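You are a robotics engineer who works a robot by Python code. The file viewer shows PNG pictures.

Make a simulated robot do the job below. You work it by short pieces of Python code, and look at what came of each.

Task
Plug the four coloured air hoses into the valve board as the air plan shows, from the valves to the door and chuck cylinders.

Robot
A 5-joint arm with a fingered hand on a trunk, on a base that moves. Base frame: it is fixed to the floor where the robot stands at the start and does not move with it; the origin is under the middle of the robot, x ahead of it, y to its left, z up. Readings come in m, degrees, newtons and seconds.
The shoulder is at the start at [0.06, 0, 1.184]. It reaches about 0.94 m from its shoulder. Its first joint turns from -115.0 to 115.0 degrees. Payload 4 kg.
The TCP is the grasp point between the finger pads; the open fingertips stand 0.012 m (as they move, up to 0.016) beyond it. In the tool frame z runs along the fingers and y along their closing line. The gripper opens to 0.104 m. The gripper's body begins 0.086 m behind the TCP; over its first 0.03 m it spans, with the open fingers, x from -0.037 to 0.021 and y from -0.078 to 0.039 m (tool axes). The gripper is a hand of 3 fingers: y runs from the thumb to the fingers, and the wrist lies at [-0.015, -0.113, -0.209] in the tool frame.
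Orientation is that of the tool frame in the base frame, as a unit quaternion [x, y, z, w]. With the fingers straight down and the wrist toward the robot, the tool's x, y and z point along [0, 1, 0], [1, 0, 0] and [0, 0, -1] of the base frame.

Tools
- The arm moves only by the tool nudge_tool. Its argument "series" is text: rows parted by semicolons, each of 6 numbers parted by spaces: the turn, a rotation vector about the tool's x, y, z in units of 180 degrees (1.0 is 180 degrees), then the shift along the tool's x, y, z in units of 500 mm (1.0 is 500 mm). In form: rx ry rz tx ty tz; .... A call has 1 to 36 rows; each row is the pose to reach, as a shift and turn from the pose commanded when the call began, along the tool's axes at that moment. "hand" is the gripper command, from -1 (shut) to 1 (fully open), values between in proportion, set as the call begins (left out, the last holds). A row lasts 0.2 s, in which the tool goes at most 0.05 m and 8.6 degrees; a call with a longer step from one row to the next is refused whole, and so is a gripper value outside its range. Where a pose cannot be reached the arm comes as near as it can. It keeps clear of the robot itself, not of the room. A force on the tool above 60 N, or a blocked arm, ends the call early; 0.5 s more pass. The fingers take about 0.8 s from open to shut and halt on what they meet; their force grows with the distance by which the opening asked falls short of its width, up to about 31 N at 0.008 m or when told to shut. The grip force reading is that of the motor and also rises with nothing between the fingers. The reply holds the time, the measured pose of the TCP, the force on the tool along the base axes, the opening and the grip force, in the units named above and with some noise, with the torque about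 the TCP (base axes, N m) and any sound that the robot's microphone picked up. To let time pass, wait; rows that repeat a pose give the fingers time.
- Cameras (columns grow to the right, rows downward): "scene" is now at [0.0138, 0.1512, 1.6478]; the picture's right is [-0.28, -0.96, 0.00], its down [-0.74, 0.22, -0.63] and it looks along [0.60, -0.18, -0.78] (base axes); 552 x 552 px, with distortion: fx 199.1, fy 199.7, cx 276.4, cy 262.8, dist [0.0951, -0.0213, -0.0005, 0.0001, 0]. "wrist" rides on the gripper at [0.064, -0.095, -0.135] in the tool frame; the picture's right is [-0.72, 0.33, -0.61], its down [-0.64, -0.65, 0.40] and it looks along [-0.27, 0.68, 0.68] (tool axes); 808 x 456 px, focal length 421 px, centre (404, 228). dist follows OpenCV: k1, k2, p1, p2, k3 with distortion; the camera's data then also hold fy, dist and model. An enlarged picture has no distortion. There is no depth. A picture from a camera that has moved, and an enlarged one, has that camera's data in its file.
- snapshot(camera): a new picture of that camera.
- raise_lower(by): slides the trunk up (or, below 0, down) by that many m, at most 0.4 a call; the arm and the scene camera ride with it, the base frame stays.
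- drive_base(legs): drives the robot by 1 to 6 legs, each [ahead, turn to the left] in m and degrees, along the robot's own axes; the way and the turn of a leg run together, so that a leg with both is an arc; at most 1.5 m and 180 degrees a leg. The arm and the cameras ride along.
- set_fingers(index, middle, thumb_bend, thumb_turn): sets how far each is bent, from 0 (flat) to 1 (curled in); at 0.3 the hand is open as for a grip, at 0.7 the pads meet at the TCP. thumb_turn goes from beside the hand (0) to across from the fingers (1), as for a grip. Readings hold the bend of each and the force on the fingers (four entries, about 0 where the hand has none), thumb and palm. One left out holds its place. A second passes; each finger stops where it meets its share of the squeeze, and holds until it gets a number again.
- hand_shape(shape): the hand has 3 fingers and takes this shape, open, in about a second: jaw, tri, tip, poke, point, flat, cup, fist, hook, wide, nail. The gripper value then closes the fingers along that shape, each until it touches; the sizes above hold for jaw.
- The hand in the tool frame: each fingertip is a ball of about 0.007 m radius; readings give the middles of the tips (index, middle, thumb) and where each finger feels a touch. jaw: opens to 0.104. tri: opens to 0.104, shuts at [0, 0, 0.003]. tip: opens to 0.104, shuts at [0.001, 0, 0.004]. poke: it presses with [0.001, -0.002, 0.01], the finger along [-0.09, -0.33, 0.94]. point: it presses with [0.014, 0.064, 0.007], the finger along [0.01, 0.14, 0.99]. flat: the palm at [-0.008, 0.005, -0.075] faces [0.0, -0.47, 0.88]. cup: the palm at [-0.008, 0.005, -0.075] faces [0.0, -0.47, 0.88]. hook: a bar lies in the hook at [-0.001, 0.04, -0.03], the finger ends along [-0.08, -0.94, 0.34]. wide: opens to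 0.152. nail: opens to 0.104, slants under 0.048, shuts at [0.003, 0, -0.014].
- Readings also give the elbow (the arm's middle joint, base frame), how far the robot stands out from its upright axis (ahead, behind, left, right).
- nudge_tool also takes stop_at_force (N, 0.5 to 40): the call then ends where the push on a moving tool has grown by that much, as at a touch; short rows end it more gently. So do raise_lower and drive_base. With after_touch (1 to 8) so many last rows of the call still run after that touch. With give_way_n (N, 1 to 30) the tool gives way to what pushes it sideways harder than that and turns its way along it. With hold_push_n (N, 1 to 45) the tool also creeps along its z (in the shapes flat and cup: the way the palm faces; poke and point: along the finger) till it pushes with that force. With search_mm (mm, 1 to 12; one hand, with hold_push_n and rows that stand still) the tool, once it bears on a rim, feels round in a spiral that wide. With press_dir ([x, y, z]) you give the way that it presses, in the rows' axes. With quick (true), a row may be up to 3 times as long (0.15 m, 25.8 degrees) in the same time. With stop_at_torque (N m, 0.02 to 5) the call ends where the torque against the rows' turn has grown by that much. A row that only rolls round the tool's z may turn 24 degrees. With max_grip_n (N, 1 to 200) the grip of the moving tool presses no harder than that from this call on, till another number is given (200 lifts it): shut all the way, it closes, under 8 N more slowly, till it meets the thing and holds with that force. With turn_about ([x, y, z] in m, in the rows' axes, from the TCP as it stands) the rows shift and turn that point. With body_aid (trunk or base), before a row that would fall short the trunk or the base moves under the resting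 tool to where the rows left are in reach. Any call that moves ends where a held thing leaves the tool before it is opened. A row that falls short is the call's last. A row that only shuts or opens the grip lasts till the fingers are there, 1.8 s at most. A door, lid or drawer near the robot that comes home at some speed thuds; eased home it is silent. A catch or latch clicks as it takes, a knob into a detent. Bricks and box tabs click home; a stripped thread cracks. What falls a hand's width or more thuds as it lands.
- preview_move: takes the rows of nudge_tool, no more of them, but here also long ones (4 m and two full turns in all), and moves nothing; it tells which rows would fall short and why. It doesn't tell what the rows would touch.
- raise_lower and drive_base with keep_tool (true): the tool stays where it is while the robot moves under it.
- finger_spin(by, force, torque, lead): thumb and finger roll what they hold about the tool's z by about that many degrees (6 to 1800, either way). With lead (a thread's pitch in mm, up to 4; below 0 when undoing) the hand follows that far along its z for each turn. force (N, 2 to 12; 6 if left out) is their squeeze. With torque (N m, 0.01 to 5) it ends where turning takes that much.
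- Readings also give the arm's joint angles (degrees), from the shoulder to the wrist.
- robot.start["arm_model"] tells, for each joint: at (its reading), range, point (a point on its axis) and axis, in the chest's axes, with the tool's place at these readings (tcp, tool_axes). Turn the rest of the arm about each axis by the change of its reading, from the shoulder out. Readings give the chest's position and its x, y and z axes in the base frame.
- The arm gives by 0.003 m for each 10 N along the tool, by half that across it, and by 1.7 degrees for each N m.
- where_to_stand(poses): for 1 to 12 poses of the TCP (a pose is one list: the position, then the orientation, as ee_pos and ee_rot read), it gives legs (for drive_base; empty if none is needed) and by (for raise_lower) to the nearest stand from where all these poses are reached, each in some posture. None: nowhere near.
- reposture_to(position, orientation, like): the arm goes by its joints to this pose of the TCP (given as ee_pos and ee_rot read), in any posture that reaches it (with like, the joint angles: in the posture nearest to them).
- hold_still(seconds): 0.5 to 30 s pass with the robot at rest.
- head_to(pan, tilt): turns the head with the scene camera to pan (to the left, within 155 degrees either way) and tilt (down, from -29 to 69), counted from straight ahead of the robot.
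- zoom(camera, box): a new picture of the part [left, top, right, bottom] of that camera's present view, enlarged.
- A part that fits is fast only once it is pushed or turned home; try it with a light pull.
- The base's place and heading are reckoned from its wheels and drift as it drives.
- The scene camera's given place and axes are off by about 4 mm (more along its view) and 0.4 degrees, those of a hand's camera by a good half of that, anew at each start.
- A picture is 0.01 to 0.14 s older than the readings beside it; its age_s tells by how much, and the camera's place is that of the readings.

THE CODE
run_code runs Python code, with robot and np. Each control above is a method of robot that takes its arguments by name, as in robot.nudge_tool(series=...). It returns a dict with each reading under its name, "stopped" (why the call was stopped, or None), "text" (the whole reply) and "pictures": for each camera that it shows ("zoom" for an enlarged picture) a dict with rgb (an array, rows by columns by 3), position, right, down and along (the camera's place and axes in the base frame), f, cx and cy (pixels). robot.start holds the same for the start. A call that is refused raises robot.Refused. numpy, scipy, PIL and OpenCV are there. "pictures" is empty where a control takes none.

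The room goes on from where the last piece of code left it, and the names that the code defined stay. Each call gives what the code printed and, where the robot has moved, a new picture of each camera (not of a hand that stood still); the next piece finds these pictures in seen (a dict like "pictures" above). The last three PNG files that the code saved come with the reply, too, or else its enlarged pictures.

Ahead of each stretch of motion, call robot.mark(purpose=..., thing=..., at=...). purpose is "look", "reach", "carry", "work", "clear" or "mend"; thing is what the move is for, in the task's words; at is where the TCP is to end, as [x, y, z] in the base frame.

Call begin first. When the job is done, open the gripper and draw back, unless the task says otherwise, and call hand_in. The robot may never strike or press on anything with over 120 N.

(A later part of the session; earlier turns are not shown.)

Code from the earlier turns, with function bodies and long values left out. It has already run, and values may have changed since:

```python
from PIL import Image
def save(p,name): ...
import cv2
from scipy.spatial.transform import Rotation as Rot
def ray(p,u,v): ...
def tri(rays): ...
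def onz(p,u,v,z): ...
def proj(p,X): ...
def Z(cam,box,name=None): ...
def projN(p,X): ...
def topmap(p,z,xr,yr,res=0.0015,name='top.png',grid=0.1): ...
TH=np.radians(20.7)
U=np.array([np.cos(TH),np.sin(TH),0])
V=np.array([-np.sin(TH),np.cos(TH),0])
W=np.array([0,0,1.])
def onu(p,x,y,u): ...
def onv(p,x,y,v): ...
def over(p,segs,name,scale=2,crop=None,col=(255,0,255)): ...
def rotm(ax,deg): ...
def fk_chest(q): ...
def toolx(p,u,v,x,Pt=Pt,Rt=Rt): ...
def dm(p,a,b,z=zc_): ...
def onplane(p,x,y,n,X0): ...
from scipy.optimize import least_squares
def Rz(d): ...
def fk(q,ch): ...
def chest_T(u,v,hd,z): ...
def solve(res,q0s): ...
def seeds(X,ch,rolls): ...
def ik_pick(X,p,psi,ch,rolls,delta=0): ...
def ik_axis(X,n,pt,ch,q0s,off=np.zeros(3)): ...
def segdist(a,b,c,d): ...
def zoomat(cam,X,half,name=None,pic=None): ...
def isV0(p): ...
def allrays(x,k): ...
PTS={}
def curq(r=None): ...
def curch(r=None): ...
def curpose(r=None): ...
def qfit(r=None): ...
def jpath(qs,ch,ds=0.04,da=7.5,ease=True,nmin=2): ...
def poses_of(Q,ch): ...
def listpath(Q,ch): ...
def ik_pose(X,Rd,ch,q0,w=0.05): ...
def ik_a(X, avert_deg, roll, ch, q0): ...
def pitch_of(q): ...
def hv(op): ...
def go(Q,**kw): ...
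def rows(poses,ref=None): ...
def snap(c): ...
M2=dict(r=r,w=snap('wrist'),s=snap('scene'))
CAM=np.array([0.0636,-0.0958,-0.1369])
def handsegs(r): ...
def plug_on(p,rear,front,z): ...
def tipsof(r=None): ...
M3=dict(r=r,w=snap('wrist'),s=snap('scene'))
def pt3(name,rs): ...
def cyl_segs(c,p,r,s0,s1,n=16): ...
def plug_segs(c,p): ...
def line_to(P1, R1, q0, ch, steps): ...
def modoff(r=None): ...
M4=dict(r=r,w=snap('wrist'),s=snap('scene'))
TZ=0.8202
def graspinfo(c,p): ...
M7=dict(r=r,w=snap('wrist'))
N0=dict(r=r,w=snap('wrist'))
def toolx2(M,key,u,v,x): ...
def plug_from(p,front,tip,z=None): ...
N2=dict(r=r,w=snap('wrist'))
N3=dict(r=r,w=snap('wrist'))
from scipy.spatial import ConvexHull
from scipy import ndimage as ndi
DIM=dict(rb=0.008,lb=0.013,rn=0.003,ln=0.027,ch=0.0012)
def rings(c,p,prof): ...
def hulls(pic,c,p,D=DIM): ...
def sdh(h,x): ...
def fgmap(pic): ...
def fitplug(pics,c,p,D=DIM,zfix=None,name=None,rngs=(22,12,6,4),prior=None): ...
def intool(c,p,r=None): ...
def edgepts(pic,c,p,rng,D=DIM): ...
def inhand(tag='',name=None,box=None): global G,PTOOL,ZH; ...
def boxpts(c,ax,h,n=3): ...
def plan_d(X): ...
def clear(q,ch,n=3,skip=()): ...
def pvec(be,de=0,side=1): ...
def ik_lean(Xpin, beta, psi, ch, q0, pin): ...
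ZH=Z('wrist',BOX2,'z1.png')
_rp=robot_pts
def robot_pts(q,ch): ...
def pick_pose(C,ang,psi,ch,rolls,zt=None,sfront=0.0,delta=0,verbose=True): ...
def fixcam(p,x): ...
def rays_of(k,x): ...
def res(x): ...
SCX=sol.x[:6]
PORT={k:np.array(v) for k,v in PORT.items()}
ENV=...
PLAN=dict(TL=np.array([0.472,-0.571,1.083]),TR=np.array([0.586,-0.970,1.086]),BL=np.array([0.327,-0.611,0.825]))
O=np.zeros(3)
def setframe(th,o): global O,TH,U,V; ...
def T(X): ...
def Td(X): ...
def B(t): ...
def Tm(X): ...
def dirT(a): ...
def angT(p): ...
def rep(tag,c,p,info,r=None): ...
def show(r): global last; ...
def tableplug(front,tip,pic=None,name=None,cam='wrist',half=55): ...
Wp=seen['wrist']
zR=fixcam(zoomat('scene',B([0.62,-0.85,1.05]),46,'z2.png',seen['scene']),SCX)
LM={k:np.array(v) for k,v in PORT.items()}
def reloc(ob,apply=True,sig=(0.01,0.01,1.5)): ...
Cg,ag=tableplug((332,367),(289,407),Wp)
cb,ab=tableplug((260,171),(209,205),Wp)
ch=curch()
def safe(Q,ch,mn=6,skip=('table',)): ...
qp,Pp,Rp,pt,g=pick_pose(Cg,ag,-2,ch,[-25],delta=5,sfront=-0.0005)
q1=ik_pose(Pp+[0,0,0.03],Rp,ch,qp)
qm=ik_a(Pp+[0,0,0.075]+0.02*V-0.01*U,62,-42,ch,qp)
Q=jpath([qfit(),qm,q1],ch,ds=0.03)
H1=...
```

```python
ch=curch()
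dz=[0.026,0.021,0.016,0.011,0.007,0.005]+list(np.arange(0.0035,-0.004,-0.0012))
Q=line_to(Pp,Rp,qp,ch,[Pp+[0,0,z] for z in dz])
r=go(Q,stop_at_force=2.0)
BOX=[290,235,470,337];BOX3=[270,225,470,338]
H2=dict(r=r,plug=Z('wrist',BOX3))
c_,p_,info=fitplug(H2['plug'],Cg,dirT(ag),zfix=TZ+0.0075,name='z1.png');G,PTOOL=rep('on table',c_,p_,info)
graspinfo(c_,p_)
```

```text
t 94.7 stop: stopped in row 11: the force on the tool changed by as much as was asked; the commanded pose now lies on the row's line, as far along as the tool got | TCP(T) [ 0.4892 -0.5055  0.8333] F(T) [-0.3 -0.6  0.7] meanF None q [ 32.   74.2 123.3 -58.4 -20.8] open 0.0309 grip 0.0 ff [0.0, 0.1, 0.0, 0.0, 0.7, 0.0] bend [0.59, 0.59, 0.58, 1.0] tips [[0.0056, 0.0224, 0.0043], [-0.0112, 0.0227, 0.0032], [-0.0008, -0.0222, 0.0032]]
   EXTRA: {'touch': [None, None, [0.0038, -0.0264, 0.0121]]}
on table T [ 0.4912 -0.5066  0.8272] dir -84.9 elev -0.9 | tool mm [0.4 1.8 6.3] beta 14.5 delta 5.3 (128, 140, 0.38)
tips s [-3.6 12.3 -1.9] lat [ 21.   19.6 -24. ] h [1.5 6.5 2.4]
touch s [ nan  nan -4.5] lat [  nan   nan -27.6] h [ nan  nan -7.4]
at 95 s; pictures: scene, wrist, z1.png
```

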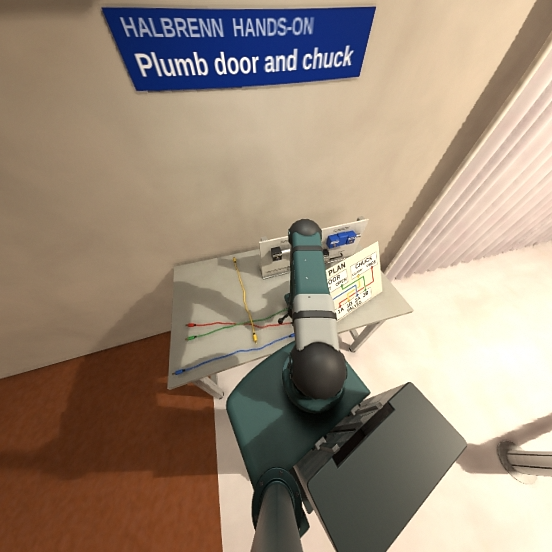

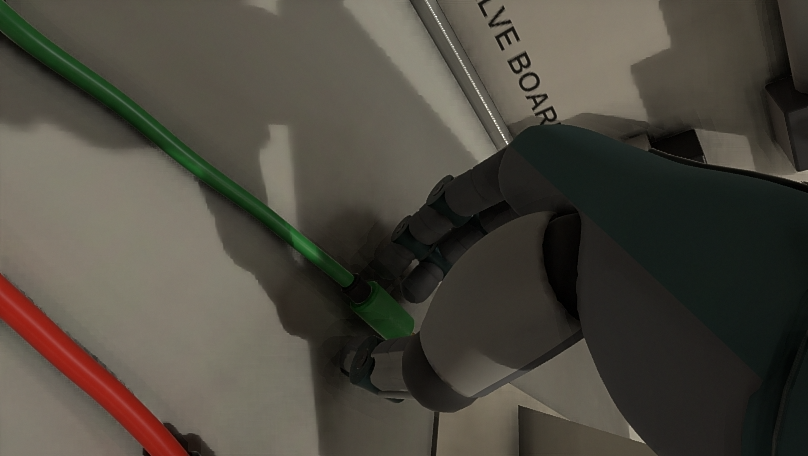

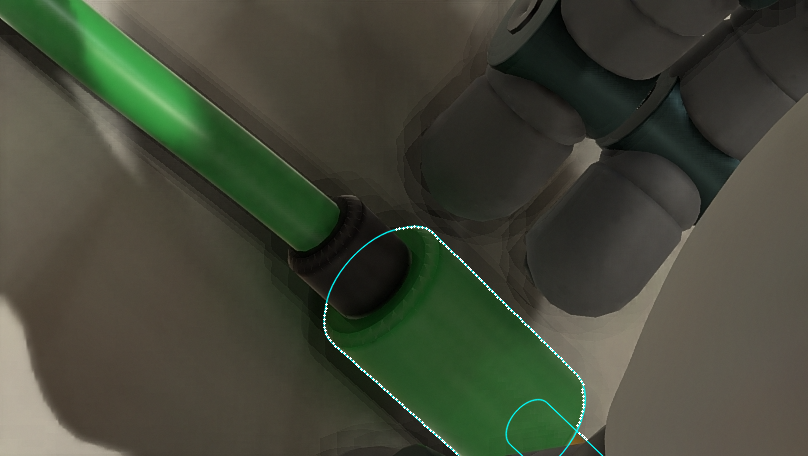

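```python
P,R=curpose();ch=curch()
q=ik_pose(P-0.0027*p_,R,ch,qfit());r=go(np.array([q,q]))
r=robot.nudge_tool(series='0 0 0 0 0 0; 0 0 0 0 0 0; 0 0 0 0 0 0',hand=-1,max_grip_n=8,hold_push_n=3);show(r)
H3=dict(r=r,plug=Z('wrist',BOX3))
c_,p_,info=fitplug(H3['plug'],c_,p_,zfix=TZ+0.0075,name='z1.png');G,PTOOL=rep('gripped',c_,p_,info)
graspinfo(c_,p_)
```

```text
t 95.3 stop: None | TCP(T) [ 0.4895 -0.5024  0.8335] F(T) [ 0.9 -0.6  1.2] meanF None q [ 31.6  74.2 123.4 -58.5 -20.5] open 0.0294 grip 0.1 ff [0.0, 0.0, 0.1, 0.0, 1.6, 0.1] bend [0.59, 0.59, 0.6, 1.0] tips [[0.0056, 0.0224, 0.0043], [-0.0112, 0.0227, 0.0032], [-0.0012, -0.0236, 0.0031]]
   EXTRA: {'touch': [None, None, [0.0027, -0.0256, 0.0123]]}
t 97.7 stop: None | TCP(T) [ 0.4892 -0.5025  0.8332] F(T) [0.1 0.5 3. ] meanF [0.13 0.48 3.  ] q [ 31.6  74.3 123.4 -58.7 -20.5] open 0.0099 grip 8.1 ff [3.9, 3.9, 0.0, 0.1, 8.1, 0.0] bend [0.66, 0.67, 0.66, 1.0] tips [[0.0057, 0.0122, 0.0043], [-0.0118, 0.0107, 0.0036], [-0.0001, -0.0131, 0.0034]]
   EXTRA: {'touch': [[0.0065, 0.0065, 0.0033], [-0.0107, 0.0061, 0.0062], [0.0007, -0.0082, 0.005]]}
gripped T [ 0.4889 -0.508   0.8278] dir -91.4 elev -0.2 | tool mm [-4.2 -0.4  6.5] beta 13.5 delta -1.3 (52, 59, 0.34)
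tips s [-10.4   6.5  -4.4] lat [ 12.4  11.1 -12.8] h [0.4 5.  1.7]
touch s [-11.3   6.1  -4.9] lat [ 6.7  6.6 -7.9] h [0.9 2.1 0.1]
at 98 s; pictures: scene, wrist, z1.png
```

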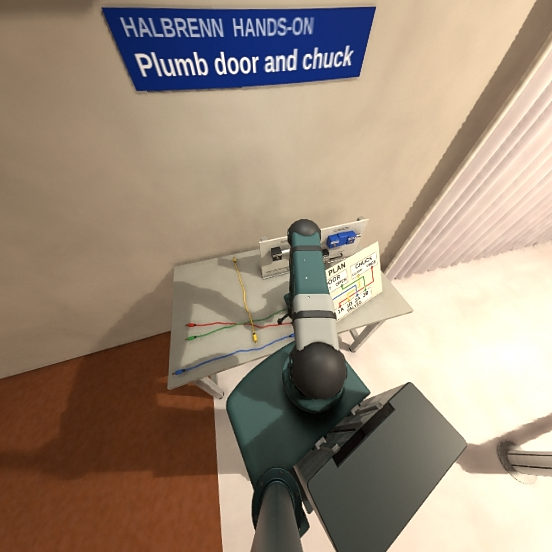

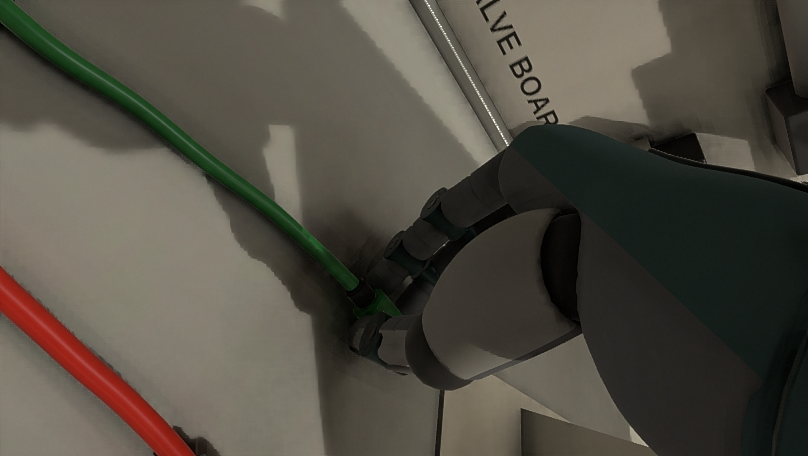

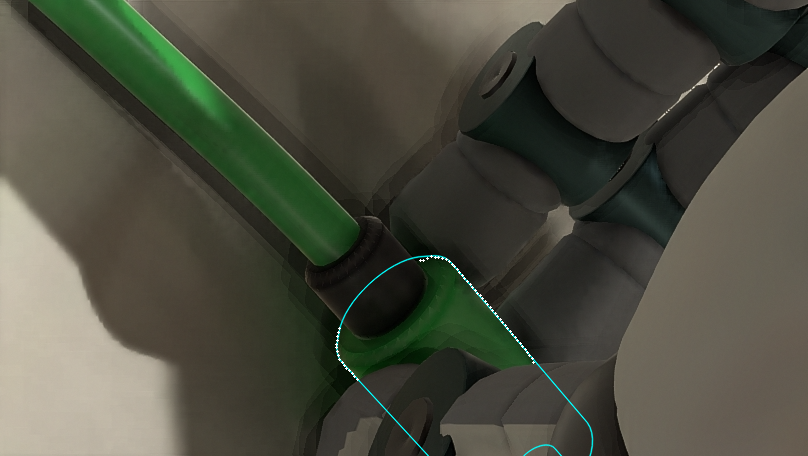

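```python
DIM.update(rc=0.0048,lc=0.0215,cc=0.001)
def hullc(pic,c,p,D=DIM):
    return ConvexHull(projN(pic,rings(c,p,[(-D['lb'],D['rc']),(-D['lc']+D['cc'],D['rc']),(-D['lc'],D['rc']-D['cc'])])))
def hullh(pic,c,p,D=DIM):
    return ConvexHull(projN(pic,rings(c,p,[(-D['lc'],0.003),(-D['lc']-0.012,0.003)])))
def contour(h,n):
    Vx=h.points[h.vertices];Vx=np.vstack([Vx,Vx[:1]]);L=np.r_[0,np.cumsum(np.linalg.norm(np.diff(Vx,axis=0),axis=1))]
    s=np.arange(0,L[-1],L[-1]/n);x=np.c_[np.interp(s,L,Vx[:,0]),np.interp(s,L,Vx[:,1])]
    return x,h.equations[np.argmax(x@h.equations[:,:2].T+h.equations[:,2],1),:2]
def edge_collar(pic,c,p,rng,D=DIM):
    im=cv2.GaussianBlur(pic['rgb'].astype(np.float32),(0,0),0.9);lum=np.log(im.max(2)+6);sat,_=fgmap(pic)
    hc=hullc(pic,c,p,D);hh=hullh(pic,c,p,D);hb,_=hulls(pic,c,p,D);out=[]
    behind=(c-pic['position'])@p>0
    t=np.arange(-rng-4,rng+4.01,0.5)
    x,n=contour(hc,110);keep=sdh(hh,x)>5
    if not behind: keep&=sdh(hb,x)>3
    sets=[(x[keep],n[keep],2,1)]
    if behind:
        x,n=contour(hh,90);keep=(sdh(hc,x)<-5)&(np.linalg.norm(x-proj(pic,c-p*D['lc']),axis=1)<0.0033*pic['f']/((c-pic['position'])@pic['along']));sets.append((x[keep],n[keep],3,-1))
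    for x,n,k,sg in sets:
        if not len(x): continue
        xy=x[:,None]+n[:,None]*t[None,:,None]
        Lm=ndi.map_coordinates(lum,[xy[...,1],xy[...,0]],order=1,mode='nearest');Gd=sg*np.gradient(Lm,axis=1)
        for i in range(len(x)):
            d=Gd[i,4:-4]*np.exp(-0.5*(t[4:-4]/(rng*1.2))**2);j=np.argmax(d)+4
            if Gd[i,j]<0.03: continue
            Ll=np.exp(Lm[i]);g=np.maximum(sg*np.gradient(Ll),0)[j-4:j+5]**3
            out.append(np.r_[x[i]+n[i]*(g@t[j-4:j+5]/g.sum()),k])
    return np.array(out).reshape(-1,3)
def alledges(q,c,p,rng,D=DIM,nozzle=True):
    e=edgepts(q,c,p,rng,D).reshape(-1,3);hc=hullc(q,c,p,D)
    e=e[sdh(hc,e[:,:2])>4]
    if not nozzle: e=e[e[:,2]==0]
    return np.vstack([e,edge_collar(q,c,p,rng,D)])
def eres(q,e,c,p,D=DIM):
    hs=list(hulls(q,c,p,D))+[hullc(q,c,p,D),hullh(q,c,p,D)];o=np.zeros(len(e))
    for k,h in enumerate(hs):
        m=e[:,2]==k
        if m.any(): o[m]=sdh(h,e[m,:2])
    return o
def drawfit(q,c,p,e,name,gain=1.0):
    im=np.clip(q['rgb'].astype(float)*gain,0,255).astype(np.uint8)
    for h in list(hulls(q,c,p))+[hullc(q,c,p)]: cv2.polylines(im,[np.round(h.points[h.vertices]*16).astype(np.int32)],True,(0,255,255),1,cv2.LINE_AA,4)
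    for x in e: cv2.circle(im,(int(round(x[0])),int(round(x[1]))),1,(255,255,255),-1)
    Image.fromarray(im).save(name)
zg=zoomat('wrist',Cg,55,None,None) if False else None
cal=[]
for M,c0,a0 in ((H2,None,None),(N0,None,None)): pass
P2,R2=curpose(H2['r'])
# H2 and N0 poses from the body fit
def refit(M,cw,pw,zf=TZ+0.0075): return fitplug(M['plug'],cw,pw,zfix=zf)[:2]
cH,pH=refit(H2,Cg,dirT(ag))
cN,pN=refit(N0,N0['plug']['position']*0+onz(N0['plug'],316,265,TZ+0.0075),(lambda d:d/np.linalg.norm(d))(onz(N0['plug'],125,155,TZ+0.0075)-onz(N0['plug'],407,316,TZ+0.0075)))
D=dict(DIM)
for rng in (10,6,4):
    E=[edge_collar(M['plug'],c,p,rng,D) for M,c,p in ((H2,cH,pH),(N0,cN,pN))]
    def unp(x): return dict(D,rc=D['rc']+x[0]*1e-3,lc=D['lc']+x[1]*1e-3,cc=D['cc']+x[2]*1e-3)
    s_=least_squares(lambda x:np.concatenate([eres(M['plug'],e,c,p,unp(x)) for (M,c,p),e in zip(((H2,cH,pH),(N0,cN,pN)),E)]),np.zeros(3),loss='cauchy',jac='3-point');D=unp(s_.x)
    print({k:round(D[k]*1000,2) for k in('rc','lc','cc')},np.median(np.abs(s_.fun)),[len(e) for e in E])
DIM.update(D)
drawfit(H2['plug'],cH,pH,alledges(H2['plug'],cH,pH,4),'z1.png',1.5);drawfit(N0['plug'],cN,pN,alledges(N0['plug'],cN,pN,4),'z2.png')
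```

```text
{'rc': np.float64(4.52), 'lc': np.float64(22.84), 'cc': np.float64(1.32)} 0.6590338356537302 [108, 49]
{'rc': np.float64(4.52), 'lc': np.float64(22.85), 'cc': np.float64(1.32)} 0.6846901690470801 [104, 52]
{'rc': np.float64(4.52), 'lc': np.float64(22.85), 'cc': np.float64(1.32)} 0.672940198981756 [104, 52]
at 98 s; pictures: z1.png, z2.png
```

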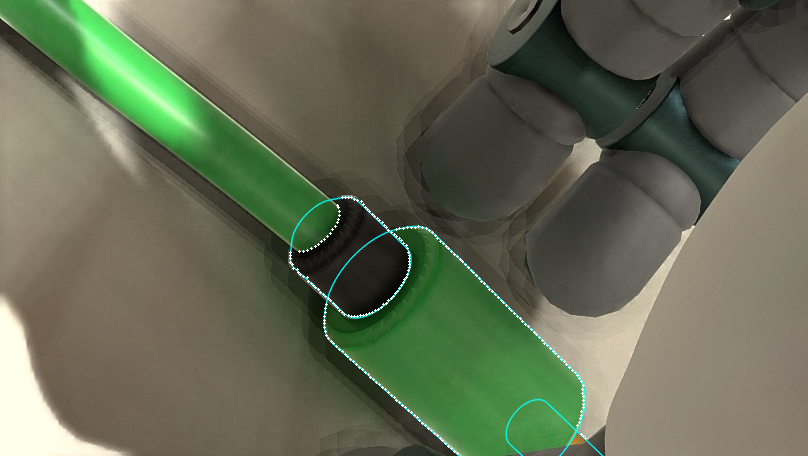

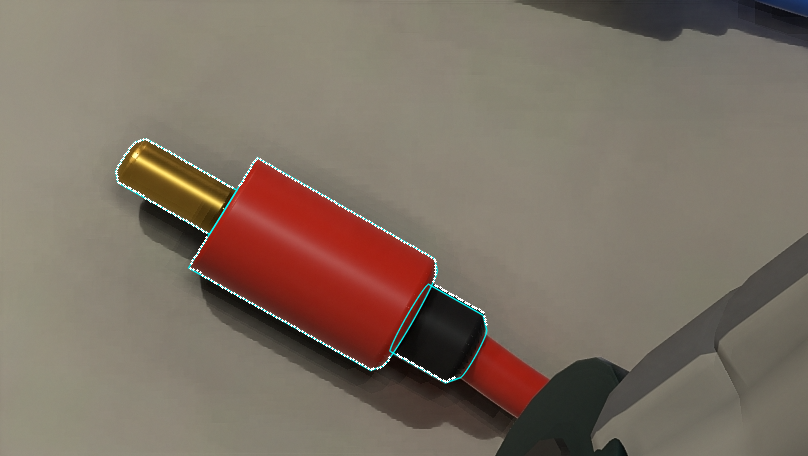

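```python
def fit2(q,c,p,prior=None,zfix=None,name=None,rngs=(16,9,5,4),nozzle=True,gain=1.3):
    c=np.array(c,float);p=np.array(p,float)/np.linalg.norm(p)
    for rng in rngs:
        e=alledges(q,c,p,rng,nozzle=nozzle)
        a=np.cross(p,W);a/=np.linalg.norm(a);b=np.cross(a,p)
        def par(x):
            pp=p+x[3]*0.02*a+x[4]*0.02*b;return c+x[:3]*0.001,pp/np.linalg.norm(pp)
        def res(x):
            cc,pp=par(x);o=[eres(q,e,cc,pp),x*0.05]
            if zfix is not None: o.append(np.r_[np.full(400,(cc[2]-zfix)*300),np.full(400,pp[2]*5)])
            if prior is not None: o.append(np.repeat(prior(cc,pp),100)*0.3)
            return np.concatenate(o)
        s=least_squares(res,np.zeros(5),loss='cauchy',f_scale=max(0.8,rng/7),jac='3-point');c,p=par(s.x)
    rr=s.fun[:len(e)];inl=np.abs(rr)<1.6
    if name: drawfit(q,c,p,e,name,gain)
    return c,p,(int(inl.sum()),len(rr),round(float(np.sqrt(np.mean(rr[inl]**2))),2))
c_,p_,info=fit2(H3['plug'],c_,p_,zfix=TZ+0.0075,nozzle=False);G,PTOOL=rep('gripped',c_,p_,info);G0,PT0=G.copy(),PTOOL.copy()
c2,p2,info=fit2(H3['plug'],c_,p_,nozzle=False);rep('free fit',c2,p2,info)
def inhand(tag='',name=None,box=None,sy=0.0005):
    global G,PTOOL,ZH
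    ZH=Z('wrist',box or BOX3);P,R=curpose()
    pr=lambda c,p:np.array([((R.T@(c-P))[1]-G0[1])/sy])
    c_,p_,info=fit2(ZH,P+R@G,R@PTOOL,prior=pr,name=name,nozzle=PTOOL[0]>0)
    G,PTOOL=rep(tag,c_,p_,info);return c_,p_
inhand('prior fit','z1.png')
def dir3(a,el=0): return dirT(a)*np.cos(np.radians(el))+W*np.sin(np.radians(el))
def carry_q(wps,q0,ch):
    qs=[q0]
    for w in wps:
        q,e=ik_axis(B(w[:3]),dir3(*w[3:]),PTOOL,ch,[qs[-1]],off=G);qs.append(q)
        if e>1e-3: print('IK miss',w,e)
    return qs
def listcarry(Q,ch):
    for q in Q:
        P,R,pts=fk(q,ch);c=P+R@G;p=R@PTOOL
        print(q.round(0),'plug',T(c).round(3),'dir %.0f el %.0f'%(angT(p),np.degrees(np.arcsin(p[2]))),'tip u %.3f'%T(c+0.0275*p)[0],clear(q,ch,2))
ch=curch()
qs=carry_q([(0.497,-0.513,0.868,-88,2),(0.565,-0.555,0.885,-62,3),(0.618,-0.645,0.89,-25,0),(0.637,-0.742,0.888,0,0)],qfit(),ch)
listcarry(jpath(qs,ch,ds=0.02,da=6),ch)
```

```text
gripped T [ 0.489  -0.508   0.8278] dir -90.9 elev -0.7 | tool mm [-4.1 -0.4  6.6] beta 14.0 delta -0.9 (153, 161, 0.49)
free fit T [ 0.4889 -0.5079  0.8278] dir -90.8 elev -0.9 | tool mm [-4.  -0.5  6.4] beta 14.1 delta -0.8 (153, 161, 0.47)
prior fit T [ 0.4889 -0.5079  0.8278] dir -90.8 elev -0.9 | tool mm [-4.1 -0.4  6.5] beta 14.2 delta -0.8 (155, 162, 0.48)
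[ 31.  73. 124. -59. -21.] plug [ 0.488 -0.508  0.835] dir -90 el -1 tip u 0.488 [(9, 'fingers', 'table'), (63, 'block', 'plan')]
[ 31.  71. 126. -59. -22.] plug [ 0.489 -0.509  0.85 ] dir -90 el 0 tip u 0.489 [(23, 'fingers', 'table'), (62, 'block', 'plan')]
[ 31.  68. 128. -59. -24.] plug [ 0.496 -0.513  0.867] dir -88 el 2 tip u 0.497 [(40, 'fingers', 'table'), (58, 'ring', 'plan')]
[ 31.  66. 127. -55. -28.] plug [ 0.511 -0.52   0.875] dir -85 el 4 tip u 0.513 [(48, 'fingers', 'table'), (52, 'block', 'plan')]
[ 32.  64. 123. -46. -32.] plug [ 0.523 -0.527  0.874] dir -82 el 5 tip u 0.527 [(45, 'block', 'plan'), (46, 'fingers', 'table')]
[ 32.  63. 120. -38. -36.] plug [ 0.532 -0.532  0.873] dir -78 el 5 tip u 0.538 [(39, 'block', 'plan'), (43, 'fingers', 'table')]
[ 32.  63. 117. -29. -40.] plug [ 0.539 -0.537  0.873] dir -75 el 5 tip u 0.547 [(32, 'wrist', 'plan'), (35, 'block', 'plan')]
[ 32.  62. 113. -21. -44.] plug [ 0.547 -0.543  0.875] dir -71 el 4 tip u 0.556 [(27, 'wrist', 'plan'), (36, 'block', 'plan')]
[ 32.  61. 110. -13. -48.] plug [ 0.555 -0.548  0.879] dir -67 el 3 tip u 0.565 [(30, 'wrist', 'plan'), (36, 'block', 'plan')]
[ 32.  61. 106.  -7. -53.] plug [ 0.566 -0.555  0.885] dir -62 el 3 tip u 0.579 [(40, 'block', 'plan'), (40, 'wrist', 'plan')]
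[ 32.  62. 103.  -2. -59.] plug [ 0.577 -0.564  0.89 ] dir -57 el 3 tip u 0.592 [(49, 'block', 'plan'), (50, 'wrist', 'plan')]
[ 33.  62. 100.   2. -65.] plug [ 0.585 -0.575  0.892] dir -51 el 2 tip u 0.602 [(52, 'palm', 'SHUTblk'), (54, 'palm', 'SHUTport')]
[ 33.  63.  97.   6. -71.] plug [ 0.592 -0.587  0.892] dir -46 el 2 tip u 0.611 [(42, 'cam', 'plan'), (51, 'palm', 'SHUTblk')]
[ 34.  64.  93.  10. -77.] plug [ 0.598 -0.601  0.892] dir -41 el 1 tip u 0.619 [(29, 'cam', 'plan'), (44, 'stalk', 'plan')]
[ 35.  65.  90.  13. -84.] plug [ 0.604 -0.615  0.891] dir -35 el 0 tip u 0.627 [(26, 'cam', 'plan'), (41, 'stalk', 'plan')]
[ 36.  67.  88.  15. -91.] plug [ 0.611 -0.631  0.89 ] dir -30 el -0 tip u 0.635 [(26, 'cam', 'plan'), (34, 'ring', 'OPENport')]
[ 38.  68.  85.  17. -98.] plug [ 0.619 -0.648  0.89 ] dir -24 el 0 tip u 0.645 [(25, 'ring', 'OPENport'), (26, 'cam', 'plan')]
[  39.   69.   83.   18. -104.] plug [ 0.627 -0.665  0.891] dir -19 el 0 tip u 0.653 [(21, 'ring', 'OPENport'), (24, 'cam', 'plan')]
[  40.   70.   80.   19. -111.] plug [ 0.632 -0.683  0.891] dir -14 el 0 tip u 0.659 [(19, 'ring', 'OPENport'), (21, 'cam', 'plan')]
[  42.   70.   78.   20. -117.] plug [ 0.636 -0.702  0.89 ] dir -9 el 0 tip u 0.663 [(17, 'cam', 'plan'), (22, 'ring', 'OPENport')]
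[  43.   71.   77.   20. -123.] plug [ 0.637 -0.72   0.89 ] dir -5 el 0 tip u 0.664 [(13, 'cam', 'plan'), (28, 'stalk', 'plan')]
[  45.   72.   75.   20. -128.] plug [ 0.637 -0.735  0.889] dir -2 el 0 tip u 0.665 [(9, 'cam', 'plan'), (24, 'stalk', 'plan')]
[  45.   72.   75.   20. -130.] plug [ 0.637 -0.742  0.888] dir 0 el 0 tip u 0.665 [(7, 'cam', 'plan'), (22, 'stalk', 'plan')]
at 98 s; pictures: z1.png
```

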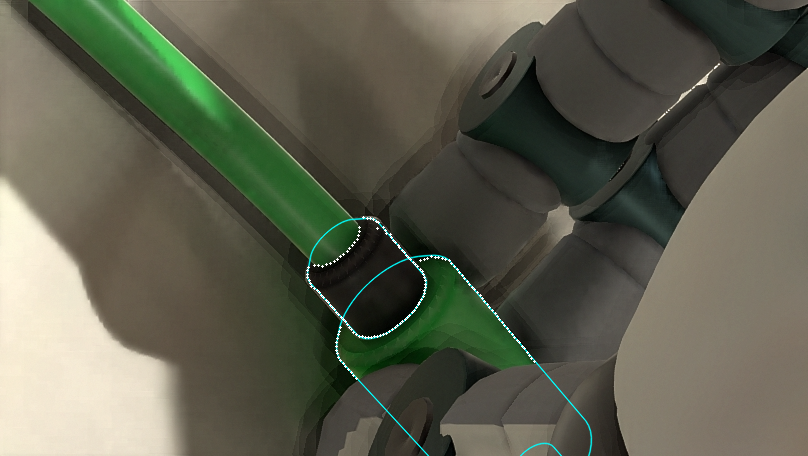

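```python
robot.mark(purpose='carry',thing='green air hose plug to valve port 2B',at=B([0.656,-0.772,0.893]).tolist())
P,R=curpose();q0=qfit()
qs=carry_q([(0.4895,-0.508,0.845,-91,0),(0.505,-0.517,0.868,-86,3),(0.565,-0.555,0.88,-64,4)],q0,ch)
Q=jpath(qs,ch,ds=0.014,da=5)
if safe(Q,ch,10):
    r=go(Q);inhand('halfway','z1.png')
```

```text
rows 14 least clearance (26, 'wrist', 'plan') at row 10
t 100.8 stop: None | TCP(T) [ 0.5657 -0.5489  0.8838] F(T) [ 0.   0.  -0.2] meanF None q [ 32.   62.  107.2 -11.1 -50.9] open 0.0095 grip 7.9 ff [3.7, 2.6, 0.0, 0.1, 5.9, 0.0] bend [0.67, 0.68, 0.66, 1.0] tips [[0.0047, 0.0112, 0.0037], [-0.0116, 0.0108, 0.0043], [-0.0001, -0.0131, 0.0034]]
   EXTRA: {'touch': [[0.0058, 0.0066, 0.0046], [-0.011, 0.005, 0.0065], [0.0001, -0.0085, 0.0052]]}
halfway T [ 0.5647 -0.5541  0.8767] dir -65.5 elev 2.5 | tool mm [-1.7 -0.3  8.7] beta 16.0 delta -1.5 (124, 158, 0.58)
at 101 s; pictures: scene, wrist, z1.png
```

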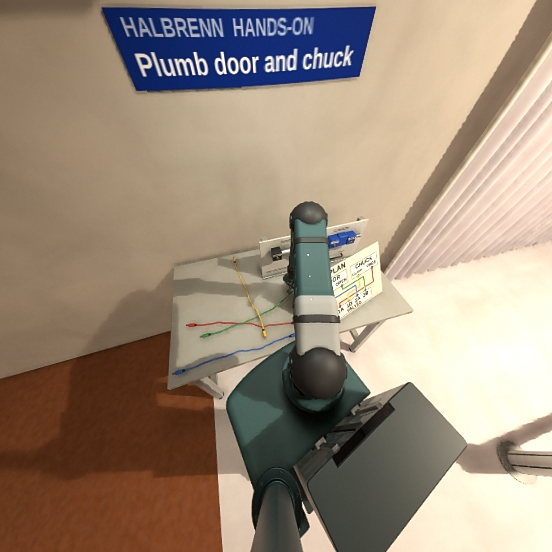

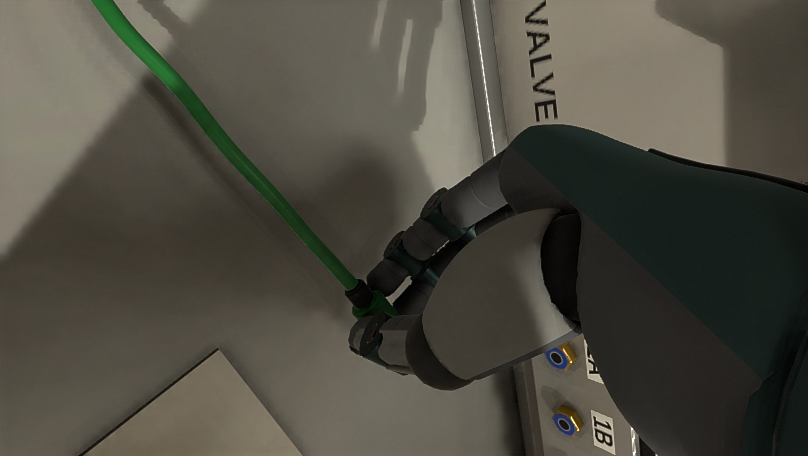

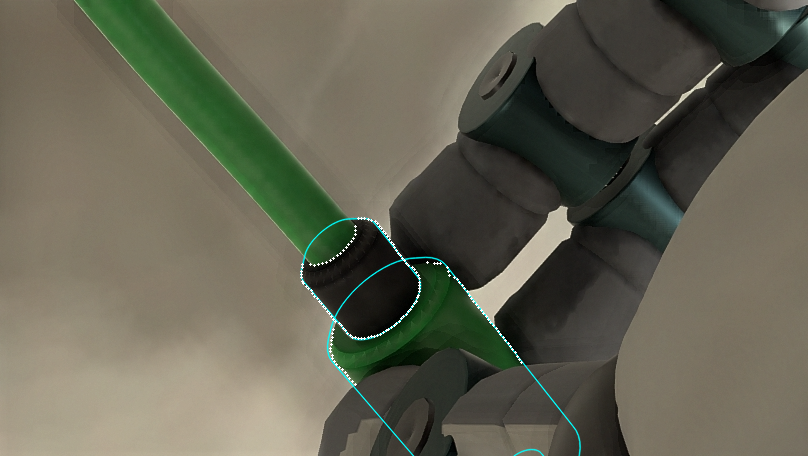

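```python
def cam2tool(pic,r):
    P,R=curpose(r);Rc=np.c_[pic['right'],pic['down'],pic['along']];return R.T@(pic['position']-P),R.T@Rc
L_=[cam2tool(M[k],M['r']) for M,k in ((M2,'w'),(M3,'w'),(M4,'w'),(M7,'plug'),(N0,'plug'),(N2,'plug'),(N3,'plug'),(H2,'plug'),(H3,'plug'),(H1,'w'))]+[cam2tool(ZH,last)]
for t,Rc in L_: print((t*1000).round(2),Rot.from_matrix(L_[0][1].T@Rc).as_rotvec(degrees=True).round(2))
```

```text
[  64.21  -93.7  -136.61] [-0.  0. -0.]
[  64.25  -94.67 -136.64] [0.12 0.05 0.09]
[  63.62  -93.23 -136.86] [-0.1  -0.08 -0.02]
[  63.3   -94.34 -137.66] [ 0.08  0.06 -0.  ]
[  63.19  -94.11 -135.18] [-0.22  0.08  0.02]
[  63.94  -94.38 -136.19] [-0.02  0.1  -0.03]
[  63.69  -94.94 -135.39] [ 0.01  0.2  -0.18]
[  64.89  -94.15 -135.99] [-0.05 -0.08  0.07]
[  64.24  -95.08 -136.96] [-0.07  0.12  0.07]
[  65.64  -94.5  -135.41] [-0.17 -0.04 -0.  ]
[  65.16  -93.45 -134.99] [-0.07 -0.11 -0.  ]
at 101 s; pictures: none, as the robot has not moved
```

```python
ps=[snap('wrist') for i in range(4)]
for p in ps: print(p['position'],p['along'],p['age_s'])
print(ZH['position'],seen['wrist']['position'])
CT=np.mean([t for t,_ in L_],0);CRm=Rot.from_matrix([Rc for _,Rc in L_]).mean().as_matrix();print(CT,CRm)
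def pose_from_pic(p):
    Rc=np.c_[p['right'],p['down'],p['along']];u_,_,v_=np.linalg.svd(Rc);R=(u_@v_)@CRm.T;return p['position']-R@CT,R
print(pose_from_pic(ps[0])[0],curpose()[0],fk(curq(),curch())[0])
```

```text
[ 0.6138 -0.2647  1.0186] [ 0.6318 -0.005  -0.7751] 0.024
[ 0.6138 -0.2647  1.0186] [ 0.6318 -0.005  -0.7751] 0.024
[ 0.6138 -0.2647  1.0186] [ 0.6318 -0.005  -0.7751] 0.024
[ 0.6138 -0.2647  1.0186] [ 0.6318 -0.005  -0.7751] 0.024
[ 0.6139 -0.2647  1.0187] [ 0.6139 -0.2647  1.0187]
[ 0.0642 -0.0942 -0.1362] [[-0.719  -0.6408 -0.2689]
 [ 0.3265 -0.6531  0.6833]
 [-0.6135  0.4035  0.6788]]
[ 0.7214 -0.3006  0.8819] [ 0.722  -0.301   0.8838] [ 0.7215 -0.3021  0.8839]
at 101 s; pictures: none, as the robot has not moved
```

```python
def intool_pic(c,p,pic):
    P,R=pose_from_pic(pic);return R.T@(c-P),R.T@p
def rep(tag,c,p,info,pic):
    g,pt=intool_pic(c,p,pic)
    print(tag,'T',T(c),'dir %.1f elev %.1f'%(angT(p),np.degrees(np.arcsin(p[2]))),'| tool mm',(g*1000).round(1),'beta %.1f delta %.1f'%(np.degrees(np.arctan2(pt[2],abs(pt[0]))),np.degrees(np.arcsin(pt[1]))),info);return g,pt
def refresh(pic=None):
    global last
    pic=pic or snap('wrist');P,R=pose_from_pic(pic);last=dict(last,ee_pos=P.tolist(),ee_rot=Rot.from_matrix(R).as_quat().tolist());return pic
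def inhand(tag='',name=None,box=None,sy=0.0004):
    global G,PTOOL,ZH
    ZH=Z('wrist',box or BOX3);refresh(ZH);P,R=curpose()
    pr=lambda c,p:np.array([((R.T@(c-P))[1]-G0[1])/sy])
    c_,p_,info=fit2(ZH,P+R@G,R@PTOOL,prior=pr,name=name,nozzle=PTOOL[0]>0)
    G,PTOOL=rep(tag,c_,p_,info,ZH);return c_,p_
P3,R3=curpose(H3['r'])
G0,PT0=rep('at grip',P3+R3@G0,R3@PT0,'',H3['plug']);G,PTOOL=G0.copy(),PT0.copy()
inhand('halfway','z1.png')
zq=Z('wrist',[500,335,660,450],'z2.png')
over(zq,[cyl_segs(B(PORT[k]),U,0.0065,0,0)[0] for k in('1A','1B')],'z2.png',scale=1,col=(0,255,255))
```

```text
at grip T [ 0.489  -0.508   0.8278] dir -90.9 elev -0.7 | tool mm [-3.9  0.4  7.5] beta 14.0 delta -0.8 
halfway T [ 0.5658 -0.5553  0.8749] dir -65.9 elev 4.4 | tool mm [-4.   0.3  9.1] beta 14.3 delta -2.5 (121, 162, 0.56)
at 101 s; pictures: z1.png, z2.png
```

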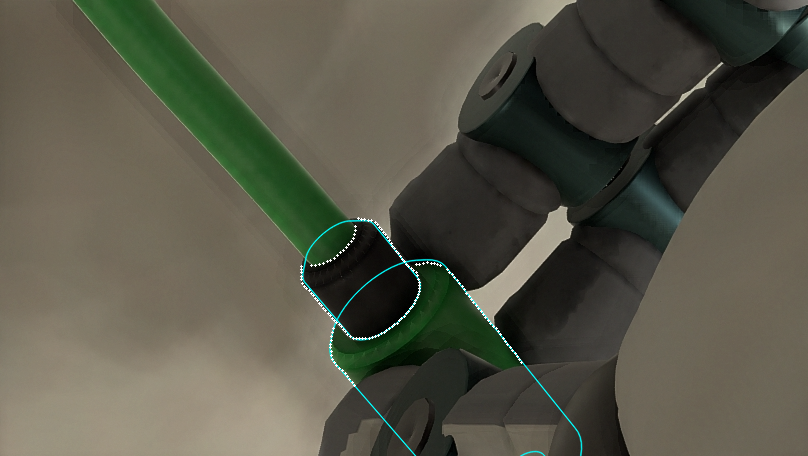

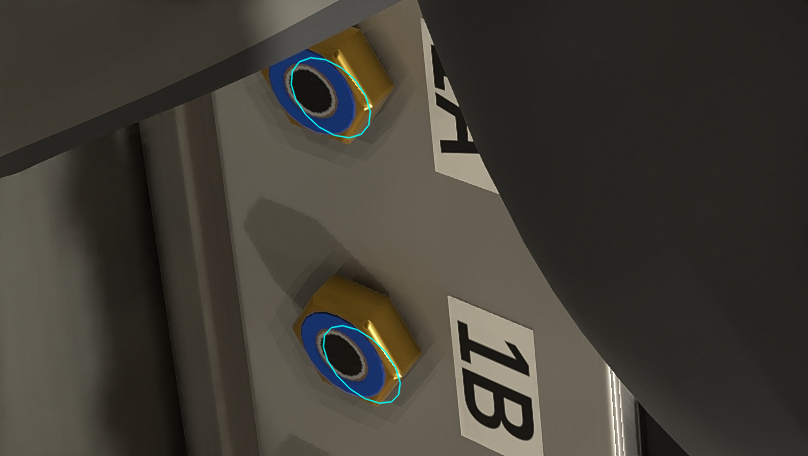

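```python
def ringpts(pic,X,rad=0.0068):
    # outer edge points of the blue release ring near the predicted place
    im=cv2.GaussianBlur(pic['rgb'].astype(np.float32),(0,0),0.7);bl=(im[...,2]-im[...,0])/(im[...,2]+im[...,0]+20)
    c=proj(pic,X);r=rad*pic['f']/((X-pic['position'])@pic['along'])
    yy,xx=np.mgrid[:bl.shape[0],:bl.shape[1]];m=(bl>0.12)&(np.hypot(xx-c[0],yy-c[1])<r*1.9)
    lab,n=ndi.label(m)
    if n==0: return None
    sz=ndi.sum(m,lab,range(1,n+1));m=np.isin(lab,1+np.where(sz>0.15*sz.max())[0])
    hull=cv2.convexHull(np.argwhere(m)[:,::-1].astype(np.int32));f=np.zeros(m.shape,np.uint8);cv2.fillConvexPoly(f,hull,1)
    cs=max(cv2.findContours(m.astype(np.uint8),cv2.RETR_EXTERNAL,cv2.CHAIN_APPROX_NONE)[0],key=len)[:,0].astype(float)
    d=np.array([cv2.pointPolygonTest(hull,tuple(p),True) for p in cs]);cs=cs[d<1.5]
    cs=cs[(cs[:,0]>1)&(cs[:,1]>1)&(cs[:,0]<m.shape[1]-2)&(cs[:,1]<m.shape[0]-2)]
    n_=cs-cs.mean(0);return cs+0.5*n_/np.linalg.norm(n_,axis=1)[:,None]
def ringres(pic,pts,X,n,rad):
    o=pic['position'];d=pic['along']+np.outer((pts[:,0]-pic['cx'])/pic['f'],pic['right'])+np.outer((pts[:,1]-pic['cy'])/pic['f'],pic['down'])
    Y=o+d*(((X-o)@n)/(d@n))[:,None];return np.linalg.norm(Y-X,axis=1)-rad
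def portview(k,pic,half=40,name=None):
    z=zoomat('wrist',B(PORT[k]),half,None,pic);pts=ringpts(z,B(PORT[k]))
    if pts is None or len(pts)<40: print(k,'not seen');return None
    def res(x): return ringres(z,pts,B(PORT[k]+[0,x[0]*1e-3,x[1]*1e-3]),U,x[2]*1e-3)*1e4
    s=least_squares(res,[0,0,6.8],loss='cauchy',f_scale=1.5);X=B(PORT[k]+[0,s.x[0]*1e-3,s.x[1]*1e-3])
    print(k,'dv,dz,r mm',s.x.round(2),'inliers',(np.abs(s.fun)<2.5).sum(),len(pts))
    if name: over(z,[cyl_segs(X,U,s.x[2]*1e-3,0,0,32)[0]],name,scale=1,col=(0,255,255))
    return dict(k=k,pic=z,pts=pts,X=X,r=s.x[2])
PV=[]
wp=snap('wrist')
for k in('1A','1B'): PV.append(portview(k,wp))
ch=curch()
qs=carry_q([(0.618,-0.645,0.886,-28,2),(0.637,-0.735,0.887,-3,1)],qfit(),ch)
Q=jpath(qs,ch,ds=0.015,da=5)
if safe(Q,ch,6):
    r=go(Q,stop_at_force=None) if False else go(Q)
    inhand('near 2B','z1.png');wp=snap('wrist')
    for k in('2B',): PV.append(portview(k,wp,name='z2.png'))
```

```text
1A dv,dz,r mm [ 0.08 -3.05  7.19] inliers 508 592
1B dv,dz,r mm [ 0.19 -3.13  7.2 ] inliers 583 583
rows 17 least clearance (8, 'cam', 'plan') at row 16
t 102.9 stop: stopped in row 8: the held thing left the tool; the commanded pose is now the measured one | TCP(T) [ 0.5932 -0.5983  0.889 ] F(T) [-0.5 -0.4 -0.1] meanF None q [ 34.9  64.8  94.2   6.9 -76.8] open 0.0001 grip 3.2 ff [0.0, 0.1, 0.0, 0.0, 0.1, 0.1] bend [0.7, 0.71, 0.7, 1.0] tips [[0.0057, 0.0065, 0.0041], [-0.0111, 0.0042, 0.0042], [0.0002, -0.0059, 0.0032]]
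near 2B T [ 0.5971 -0.5956  0.8962] dir -21.2 elev 15.6 | tool mm [-3.7  0.4 -9. ] beta -8.3 delta 8.3 (21, 50, 0.62)
2B not seen
at 103 s; pictures: scene, wrist, z1.png
```

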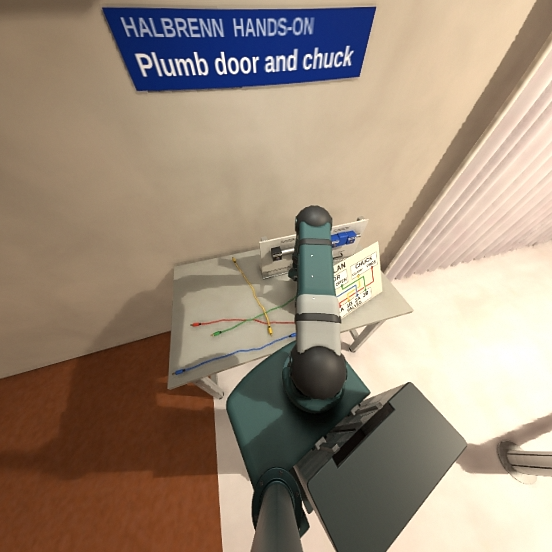

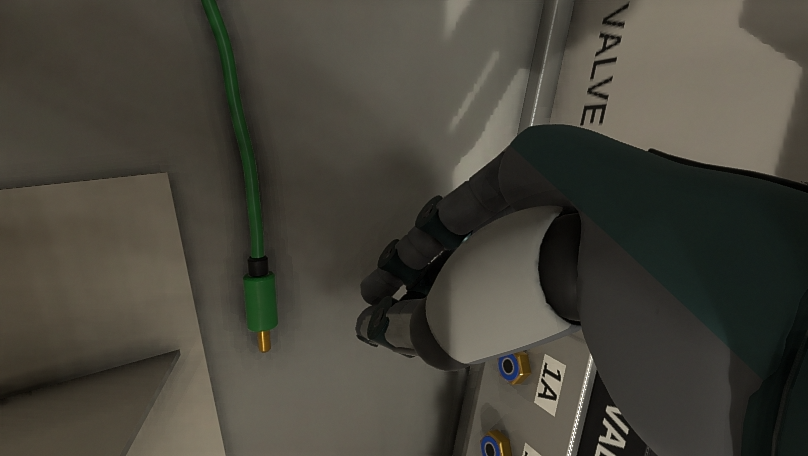

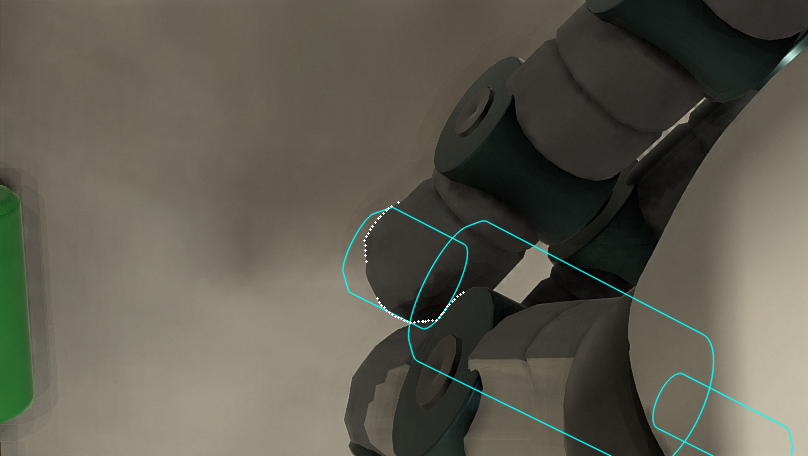

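```python
wp=refresh()
Cg,ag=tableplug((261,329),(265,352),wp,'z1.png')
print('plate corner',T(onz(wp,168,173,0.823)),T(onz(wp,225,455,0.823)),'fin',T(onz(wp,180,350,0.823)))
for k in('1A','1B'): PV.append(portview(k,wp))
ch=curch()
q,e,pt,pts=ik_pick(Cg,dirT(ag),0,ch,[-35]);print(q,e,pt,T(pts[3]))
zoomat('scene',B([0.5,-0.2,0.83]),50,'z2.png');
```

```text
plug [ 0.5555 -0.6147  0.8273] dir -78.4 (128, 201, 0.69)
plate corner [ 0.5096 -0.5593  0.823 ] [ 0.5496 -0.7     0.823 ] fin [ 0.5228 -0.6412  0.823 ]
1A dv,dz,r mm [-2.6  -3.5   7.26] inliers 578 694
1B dv,dz,r mm [-2.95 -3.52  7.31] inliers 453 453
[ 39.8363  77.6087 108.1389 -54.0155 -47.7638] 1.1296760318988902e-09 [-0.8332  0.      0.5529] [ 0.4236 -0.5366  1.0099]
at 103 s; pictures: z1.png, z2.png
```

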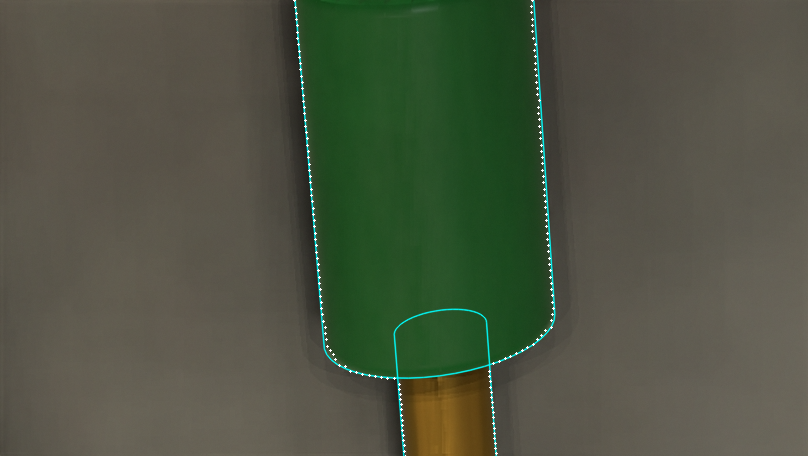

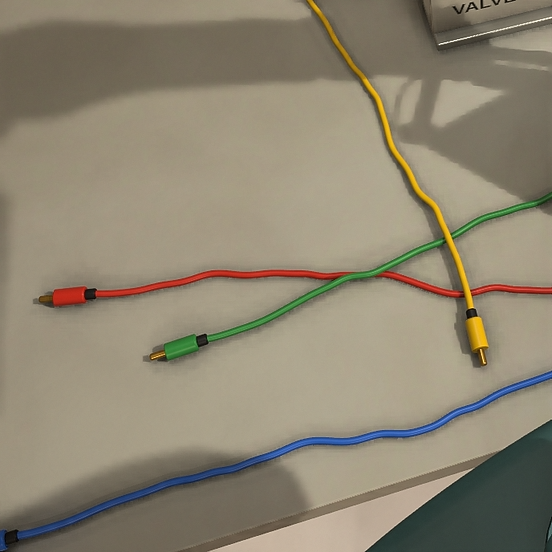

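```python
robot_pts=_rp   # nail fingers
PIN=np.array([0.0025,-0.001,-0.0145])
def nail_pose(C,ang,psi,ch,rolls,back=0.002,delta=0,verbose=True):
    p=dirT(ang)
    X=C-back*p;X[2]=TZ+0.008
    def res(q):
        P,R,_=fk(q,ch); return np.r_[(P+R@PIN-X)*10,R[:,1]@p-np.sin(np.radians(delta)),-R[2,1]-np.sin(np.radians(psi))]
    q,e=solve(res,seeds(X,ch,rolls));P,R,pts=fk(q,ch);pt=R.T@p
    if verbose: print('nail q',q.round(1),'err %.4f'%e,'beta %.1f'%np.degrees(np.arctan2(pt[2],abs(pt[0]))),'side',np.sign(pt[0]),'wrist',T(pts[3]).round(3),clear(q,ch,3,skip=('table',)))
    return q,P,R
for psi in (-5,0,5):
    for de in (0,-6,-12):
        print(psi,de,end=' ');nail_pose(Cg,ag,psi,ch,[-45],delta=de)
```

```text
-5 0 nail q [ 40.5  82.4 105.8 -63.1 -48.5] err 0.0000 beta 38.0 side -1.0 wrist [ 0.41  -0.534  0.982] [(4, 'forearm', 'plan'), (7, 'wrist', 'plan'), (14, 'block', 'plan')]
-5 -6 nail q [ 39.9  85.9 104.9 -71.9 -57.2] err 0.0000 beta 47.1 side -1.0 wrist [ 0.396 -0.525  0.962] [(14, 'forearm', 'plan'), (19, 'block', 'plan'), (20, 'wrist', 'plan')]
-5 -12 nail q [ 39.3  92.  101.6 -84.2 -67.5] err 0.0000 beta 60.0 side -1.0 wrist [ 0.379 -0.513  0.928] [(24, 'forearm', 'plan'), (33, 'block', 'plan'), (36, 'wrist', 'plan')]
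0 0 nail q [ 40.5  79.5 105.7 -54.1 -48.7] err 0.0000 beta 34.5 side -1.0 wrist [ 0.426 -0.542  0.999] [(-6, 'forearm', 'plan'), (-4, 'wrist', 'plan'), (17, 'block', 'plan')]
0 -6 nail q [ 39.9  82.4 105.8 -62.7 -57.5] err 0.0000 beta 43.4 side -1.0 wrist [ 0.411 -0.532  0.982] [(6, 'forearm', 'plan'), (10, 'wrist', 'plan'), (17, 'block', 'plan')]
0 -12 nail q [ 39.3  87.8 104.1 -75.4 -67.9] err 0.0000 beta 56.1 side -1.0 wrist [ 0.391 -0.519  0.951] [(19, 'forearm', 'plan'), (26, 'block', 'plan'), (27, 'wrist', 'plan')]
5 0 nail q [ 40.5  77.1 104.8 -44.3 -48.5] err 0.0000 beta 30.5 side -1.0 wrist [ 0.444 -0.55   1.014] [(-19, 'forearm', 'plan'), (-14, 'wrist', 'plan'), (19, 'block', 'plan')]
5 -6 nail q [ 39.9  79.2 105.6 -52.4 -57.2] err 0.0000 beta 39.1 side -1.0 wrist [ 0.429 -0.54   1.001] [(-6, 'forearm', 'plan'), (-2, 'wrist', 'plan'), (20, 'block', 'plan')]
5 -12 nail q [ 39.3  83.4 105.6 -64.7 -67.6] err 0.0000 beta 51.1 side -1.0 wrist [ 0.408 -0.527  0.976] [(10, 'forearm', 'plan'), (15, 'wrist', 'plan'), (21, 'block', 'plan')]
at 103 s; pictures: none, as the robot has not moved
```

```python
ENV['redplug']=([0.39,-0.52,0.82],[0.42,-0.465,0.836])
ENV['plate']=([0.33,-0.9,0.82],[0.515,-0.56,0.824])
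for psi,de,back in ((-5,-4,0.004),(-5,-6,0.004),(-3,-8,0.004),(0,-9,0.004),(0,-11,0.004),(2,-12,0.004)):
    print(psi,de,end=' ');q,P,R=nail_pose(Cg,ag,psi,ch,[-45],delta=de,back=back)
    g_=robot_pts(q,ch);print('      low:',{k:round(float((X[:,2]-rad).min()-TZ)*1000) for k,(X,rad) in g_.items()},'cam',T(P+R@CAM).round(3))
```

```text
-5 -4 nail q [ 40.   84.4 105.6 -68.5 -53.9] err 0.0000 beta 43.5 side -1.0 wrist [ 0.401 -0.527  0.97 ] [(0, 'fingers', 'plate'), (12, 'forearm', 'plan'), (15, 'cam', 'redplug')]
      low: {'cam': 30, 'stalk': 41, 'block': 85, 'wrist': 111, 'ring': 67, 'forearm': 136, 'palm': 32, 'fingers': 0} cam [ 0.425 -0.513  0.866]
-5 -6 nail q [ 39.8  85.8 105.2 -71.7 -56.9] err 0.0000 beta 46.8 side -1.0 wrist [ 0.396 -0.524  0.963] [(-1, 'fingers', 'plate'), (7, 'cam', 'redplug'), (15, 'forearm', 'plan')]
      low: {'cam': 22, 'stalk': 32, 'block': 79, 'wrist': 104, 'ring': 62, 'forearm': 128, 'palm': 29, 'fingers': 0} cam [ 0.422 -0.515  0.858]
-3 -8 nail q [ 39.6  85.9 105.1 -71.8 -60.3] err 0.0000 beta 49.0 side -1.0 wrist [ 0.396 -0.522  0.962] [(0, 'fingers', 'plate'), (4, 'cam', 'redplug'), (15, 'stalk', 'redplug')]
      low: {'cam': 20, 'stalk': 31, 'block': 78, 'wrist': 103, 'ring': 62, 'forearm': 127, 'palm': 26, 'fingers': 0} cam [ 0.419 -0.518  0.856]
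0 -9 nail q [ 39.5  84.5 105.5 -68.2 -62.1] err 0.0000 beta 48.7 side -1.0 wrist [ 0.402 -0.525  0.97 ] [(2, 'fingers', 'plate'), (11, 'cam', 'redplug'), (13, 'forearm', 'plan')]
      low: {'cam': 27, 'stalk': 38, 'block': 84, 'wrist': 111, 'ring': 66, 'forearm': 135, 'palm': 25, 'fingers': 0} cam [ 0.419 -0.52   0.863]
0 -11 nail q [ 39.3  86.4 104.9 -72.6 -65.6] err 0.0000 beta 53.1 side -1.0 wrist [ 0.395 -0.52   0.959] [(0, 'cam', 'redplug'), (1, 'fingers', 'plate'), (11, 'stalk', 'redplug')]
      low: {'cam': 16, 'stalk': 27, 'block': 76, 'wrist': 100, 'ring': 59, 'forearm': 124, 'palm': 22, 'fingers': 0} cam [ 0.415 -0.523  0.853]
2 -12 nail q [ 39.2  85.8 105.1 -71.  -67.5] err 0.0000 beta 53.7 side -1.0 wrist [ 0.398 -0.521  0.962] [(2, 'fingers', 'plate'), (3, 'cam', 'redplug'), (14, 'stalk', 'redplug')]
      low: {'cam': 19, 'stalk': 30, 'block': 78, 'wrist': 103, 'ring': 61, 'forearm': 128, 'palm': 20, 'fingers': 0} cam [ 0.415 -0.525  0.856]
at 103 s; pictures: none, as the robot has not moved
```

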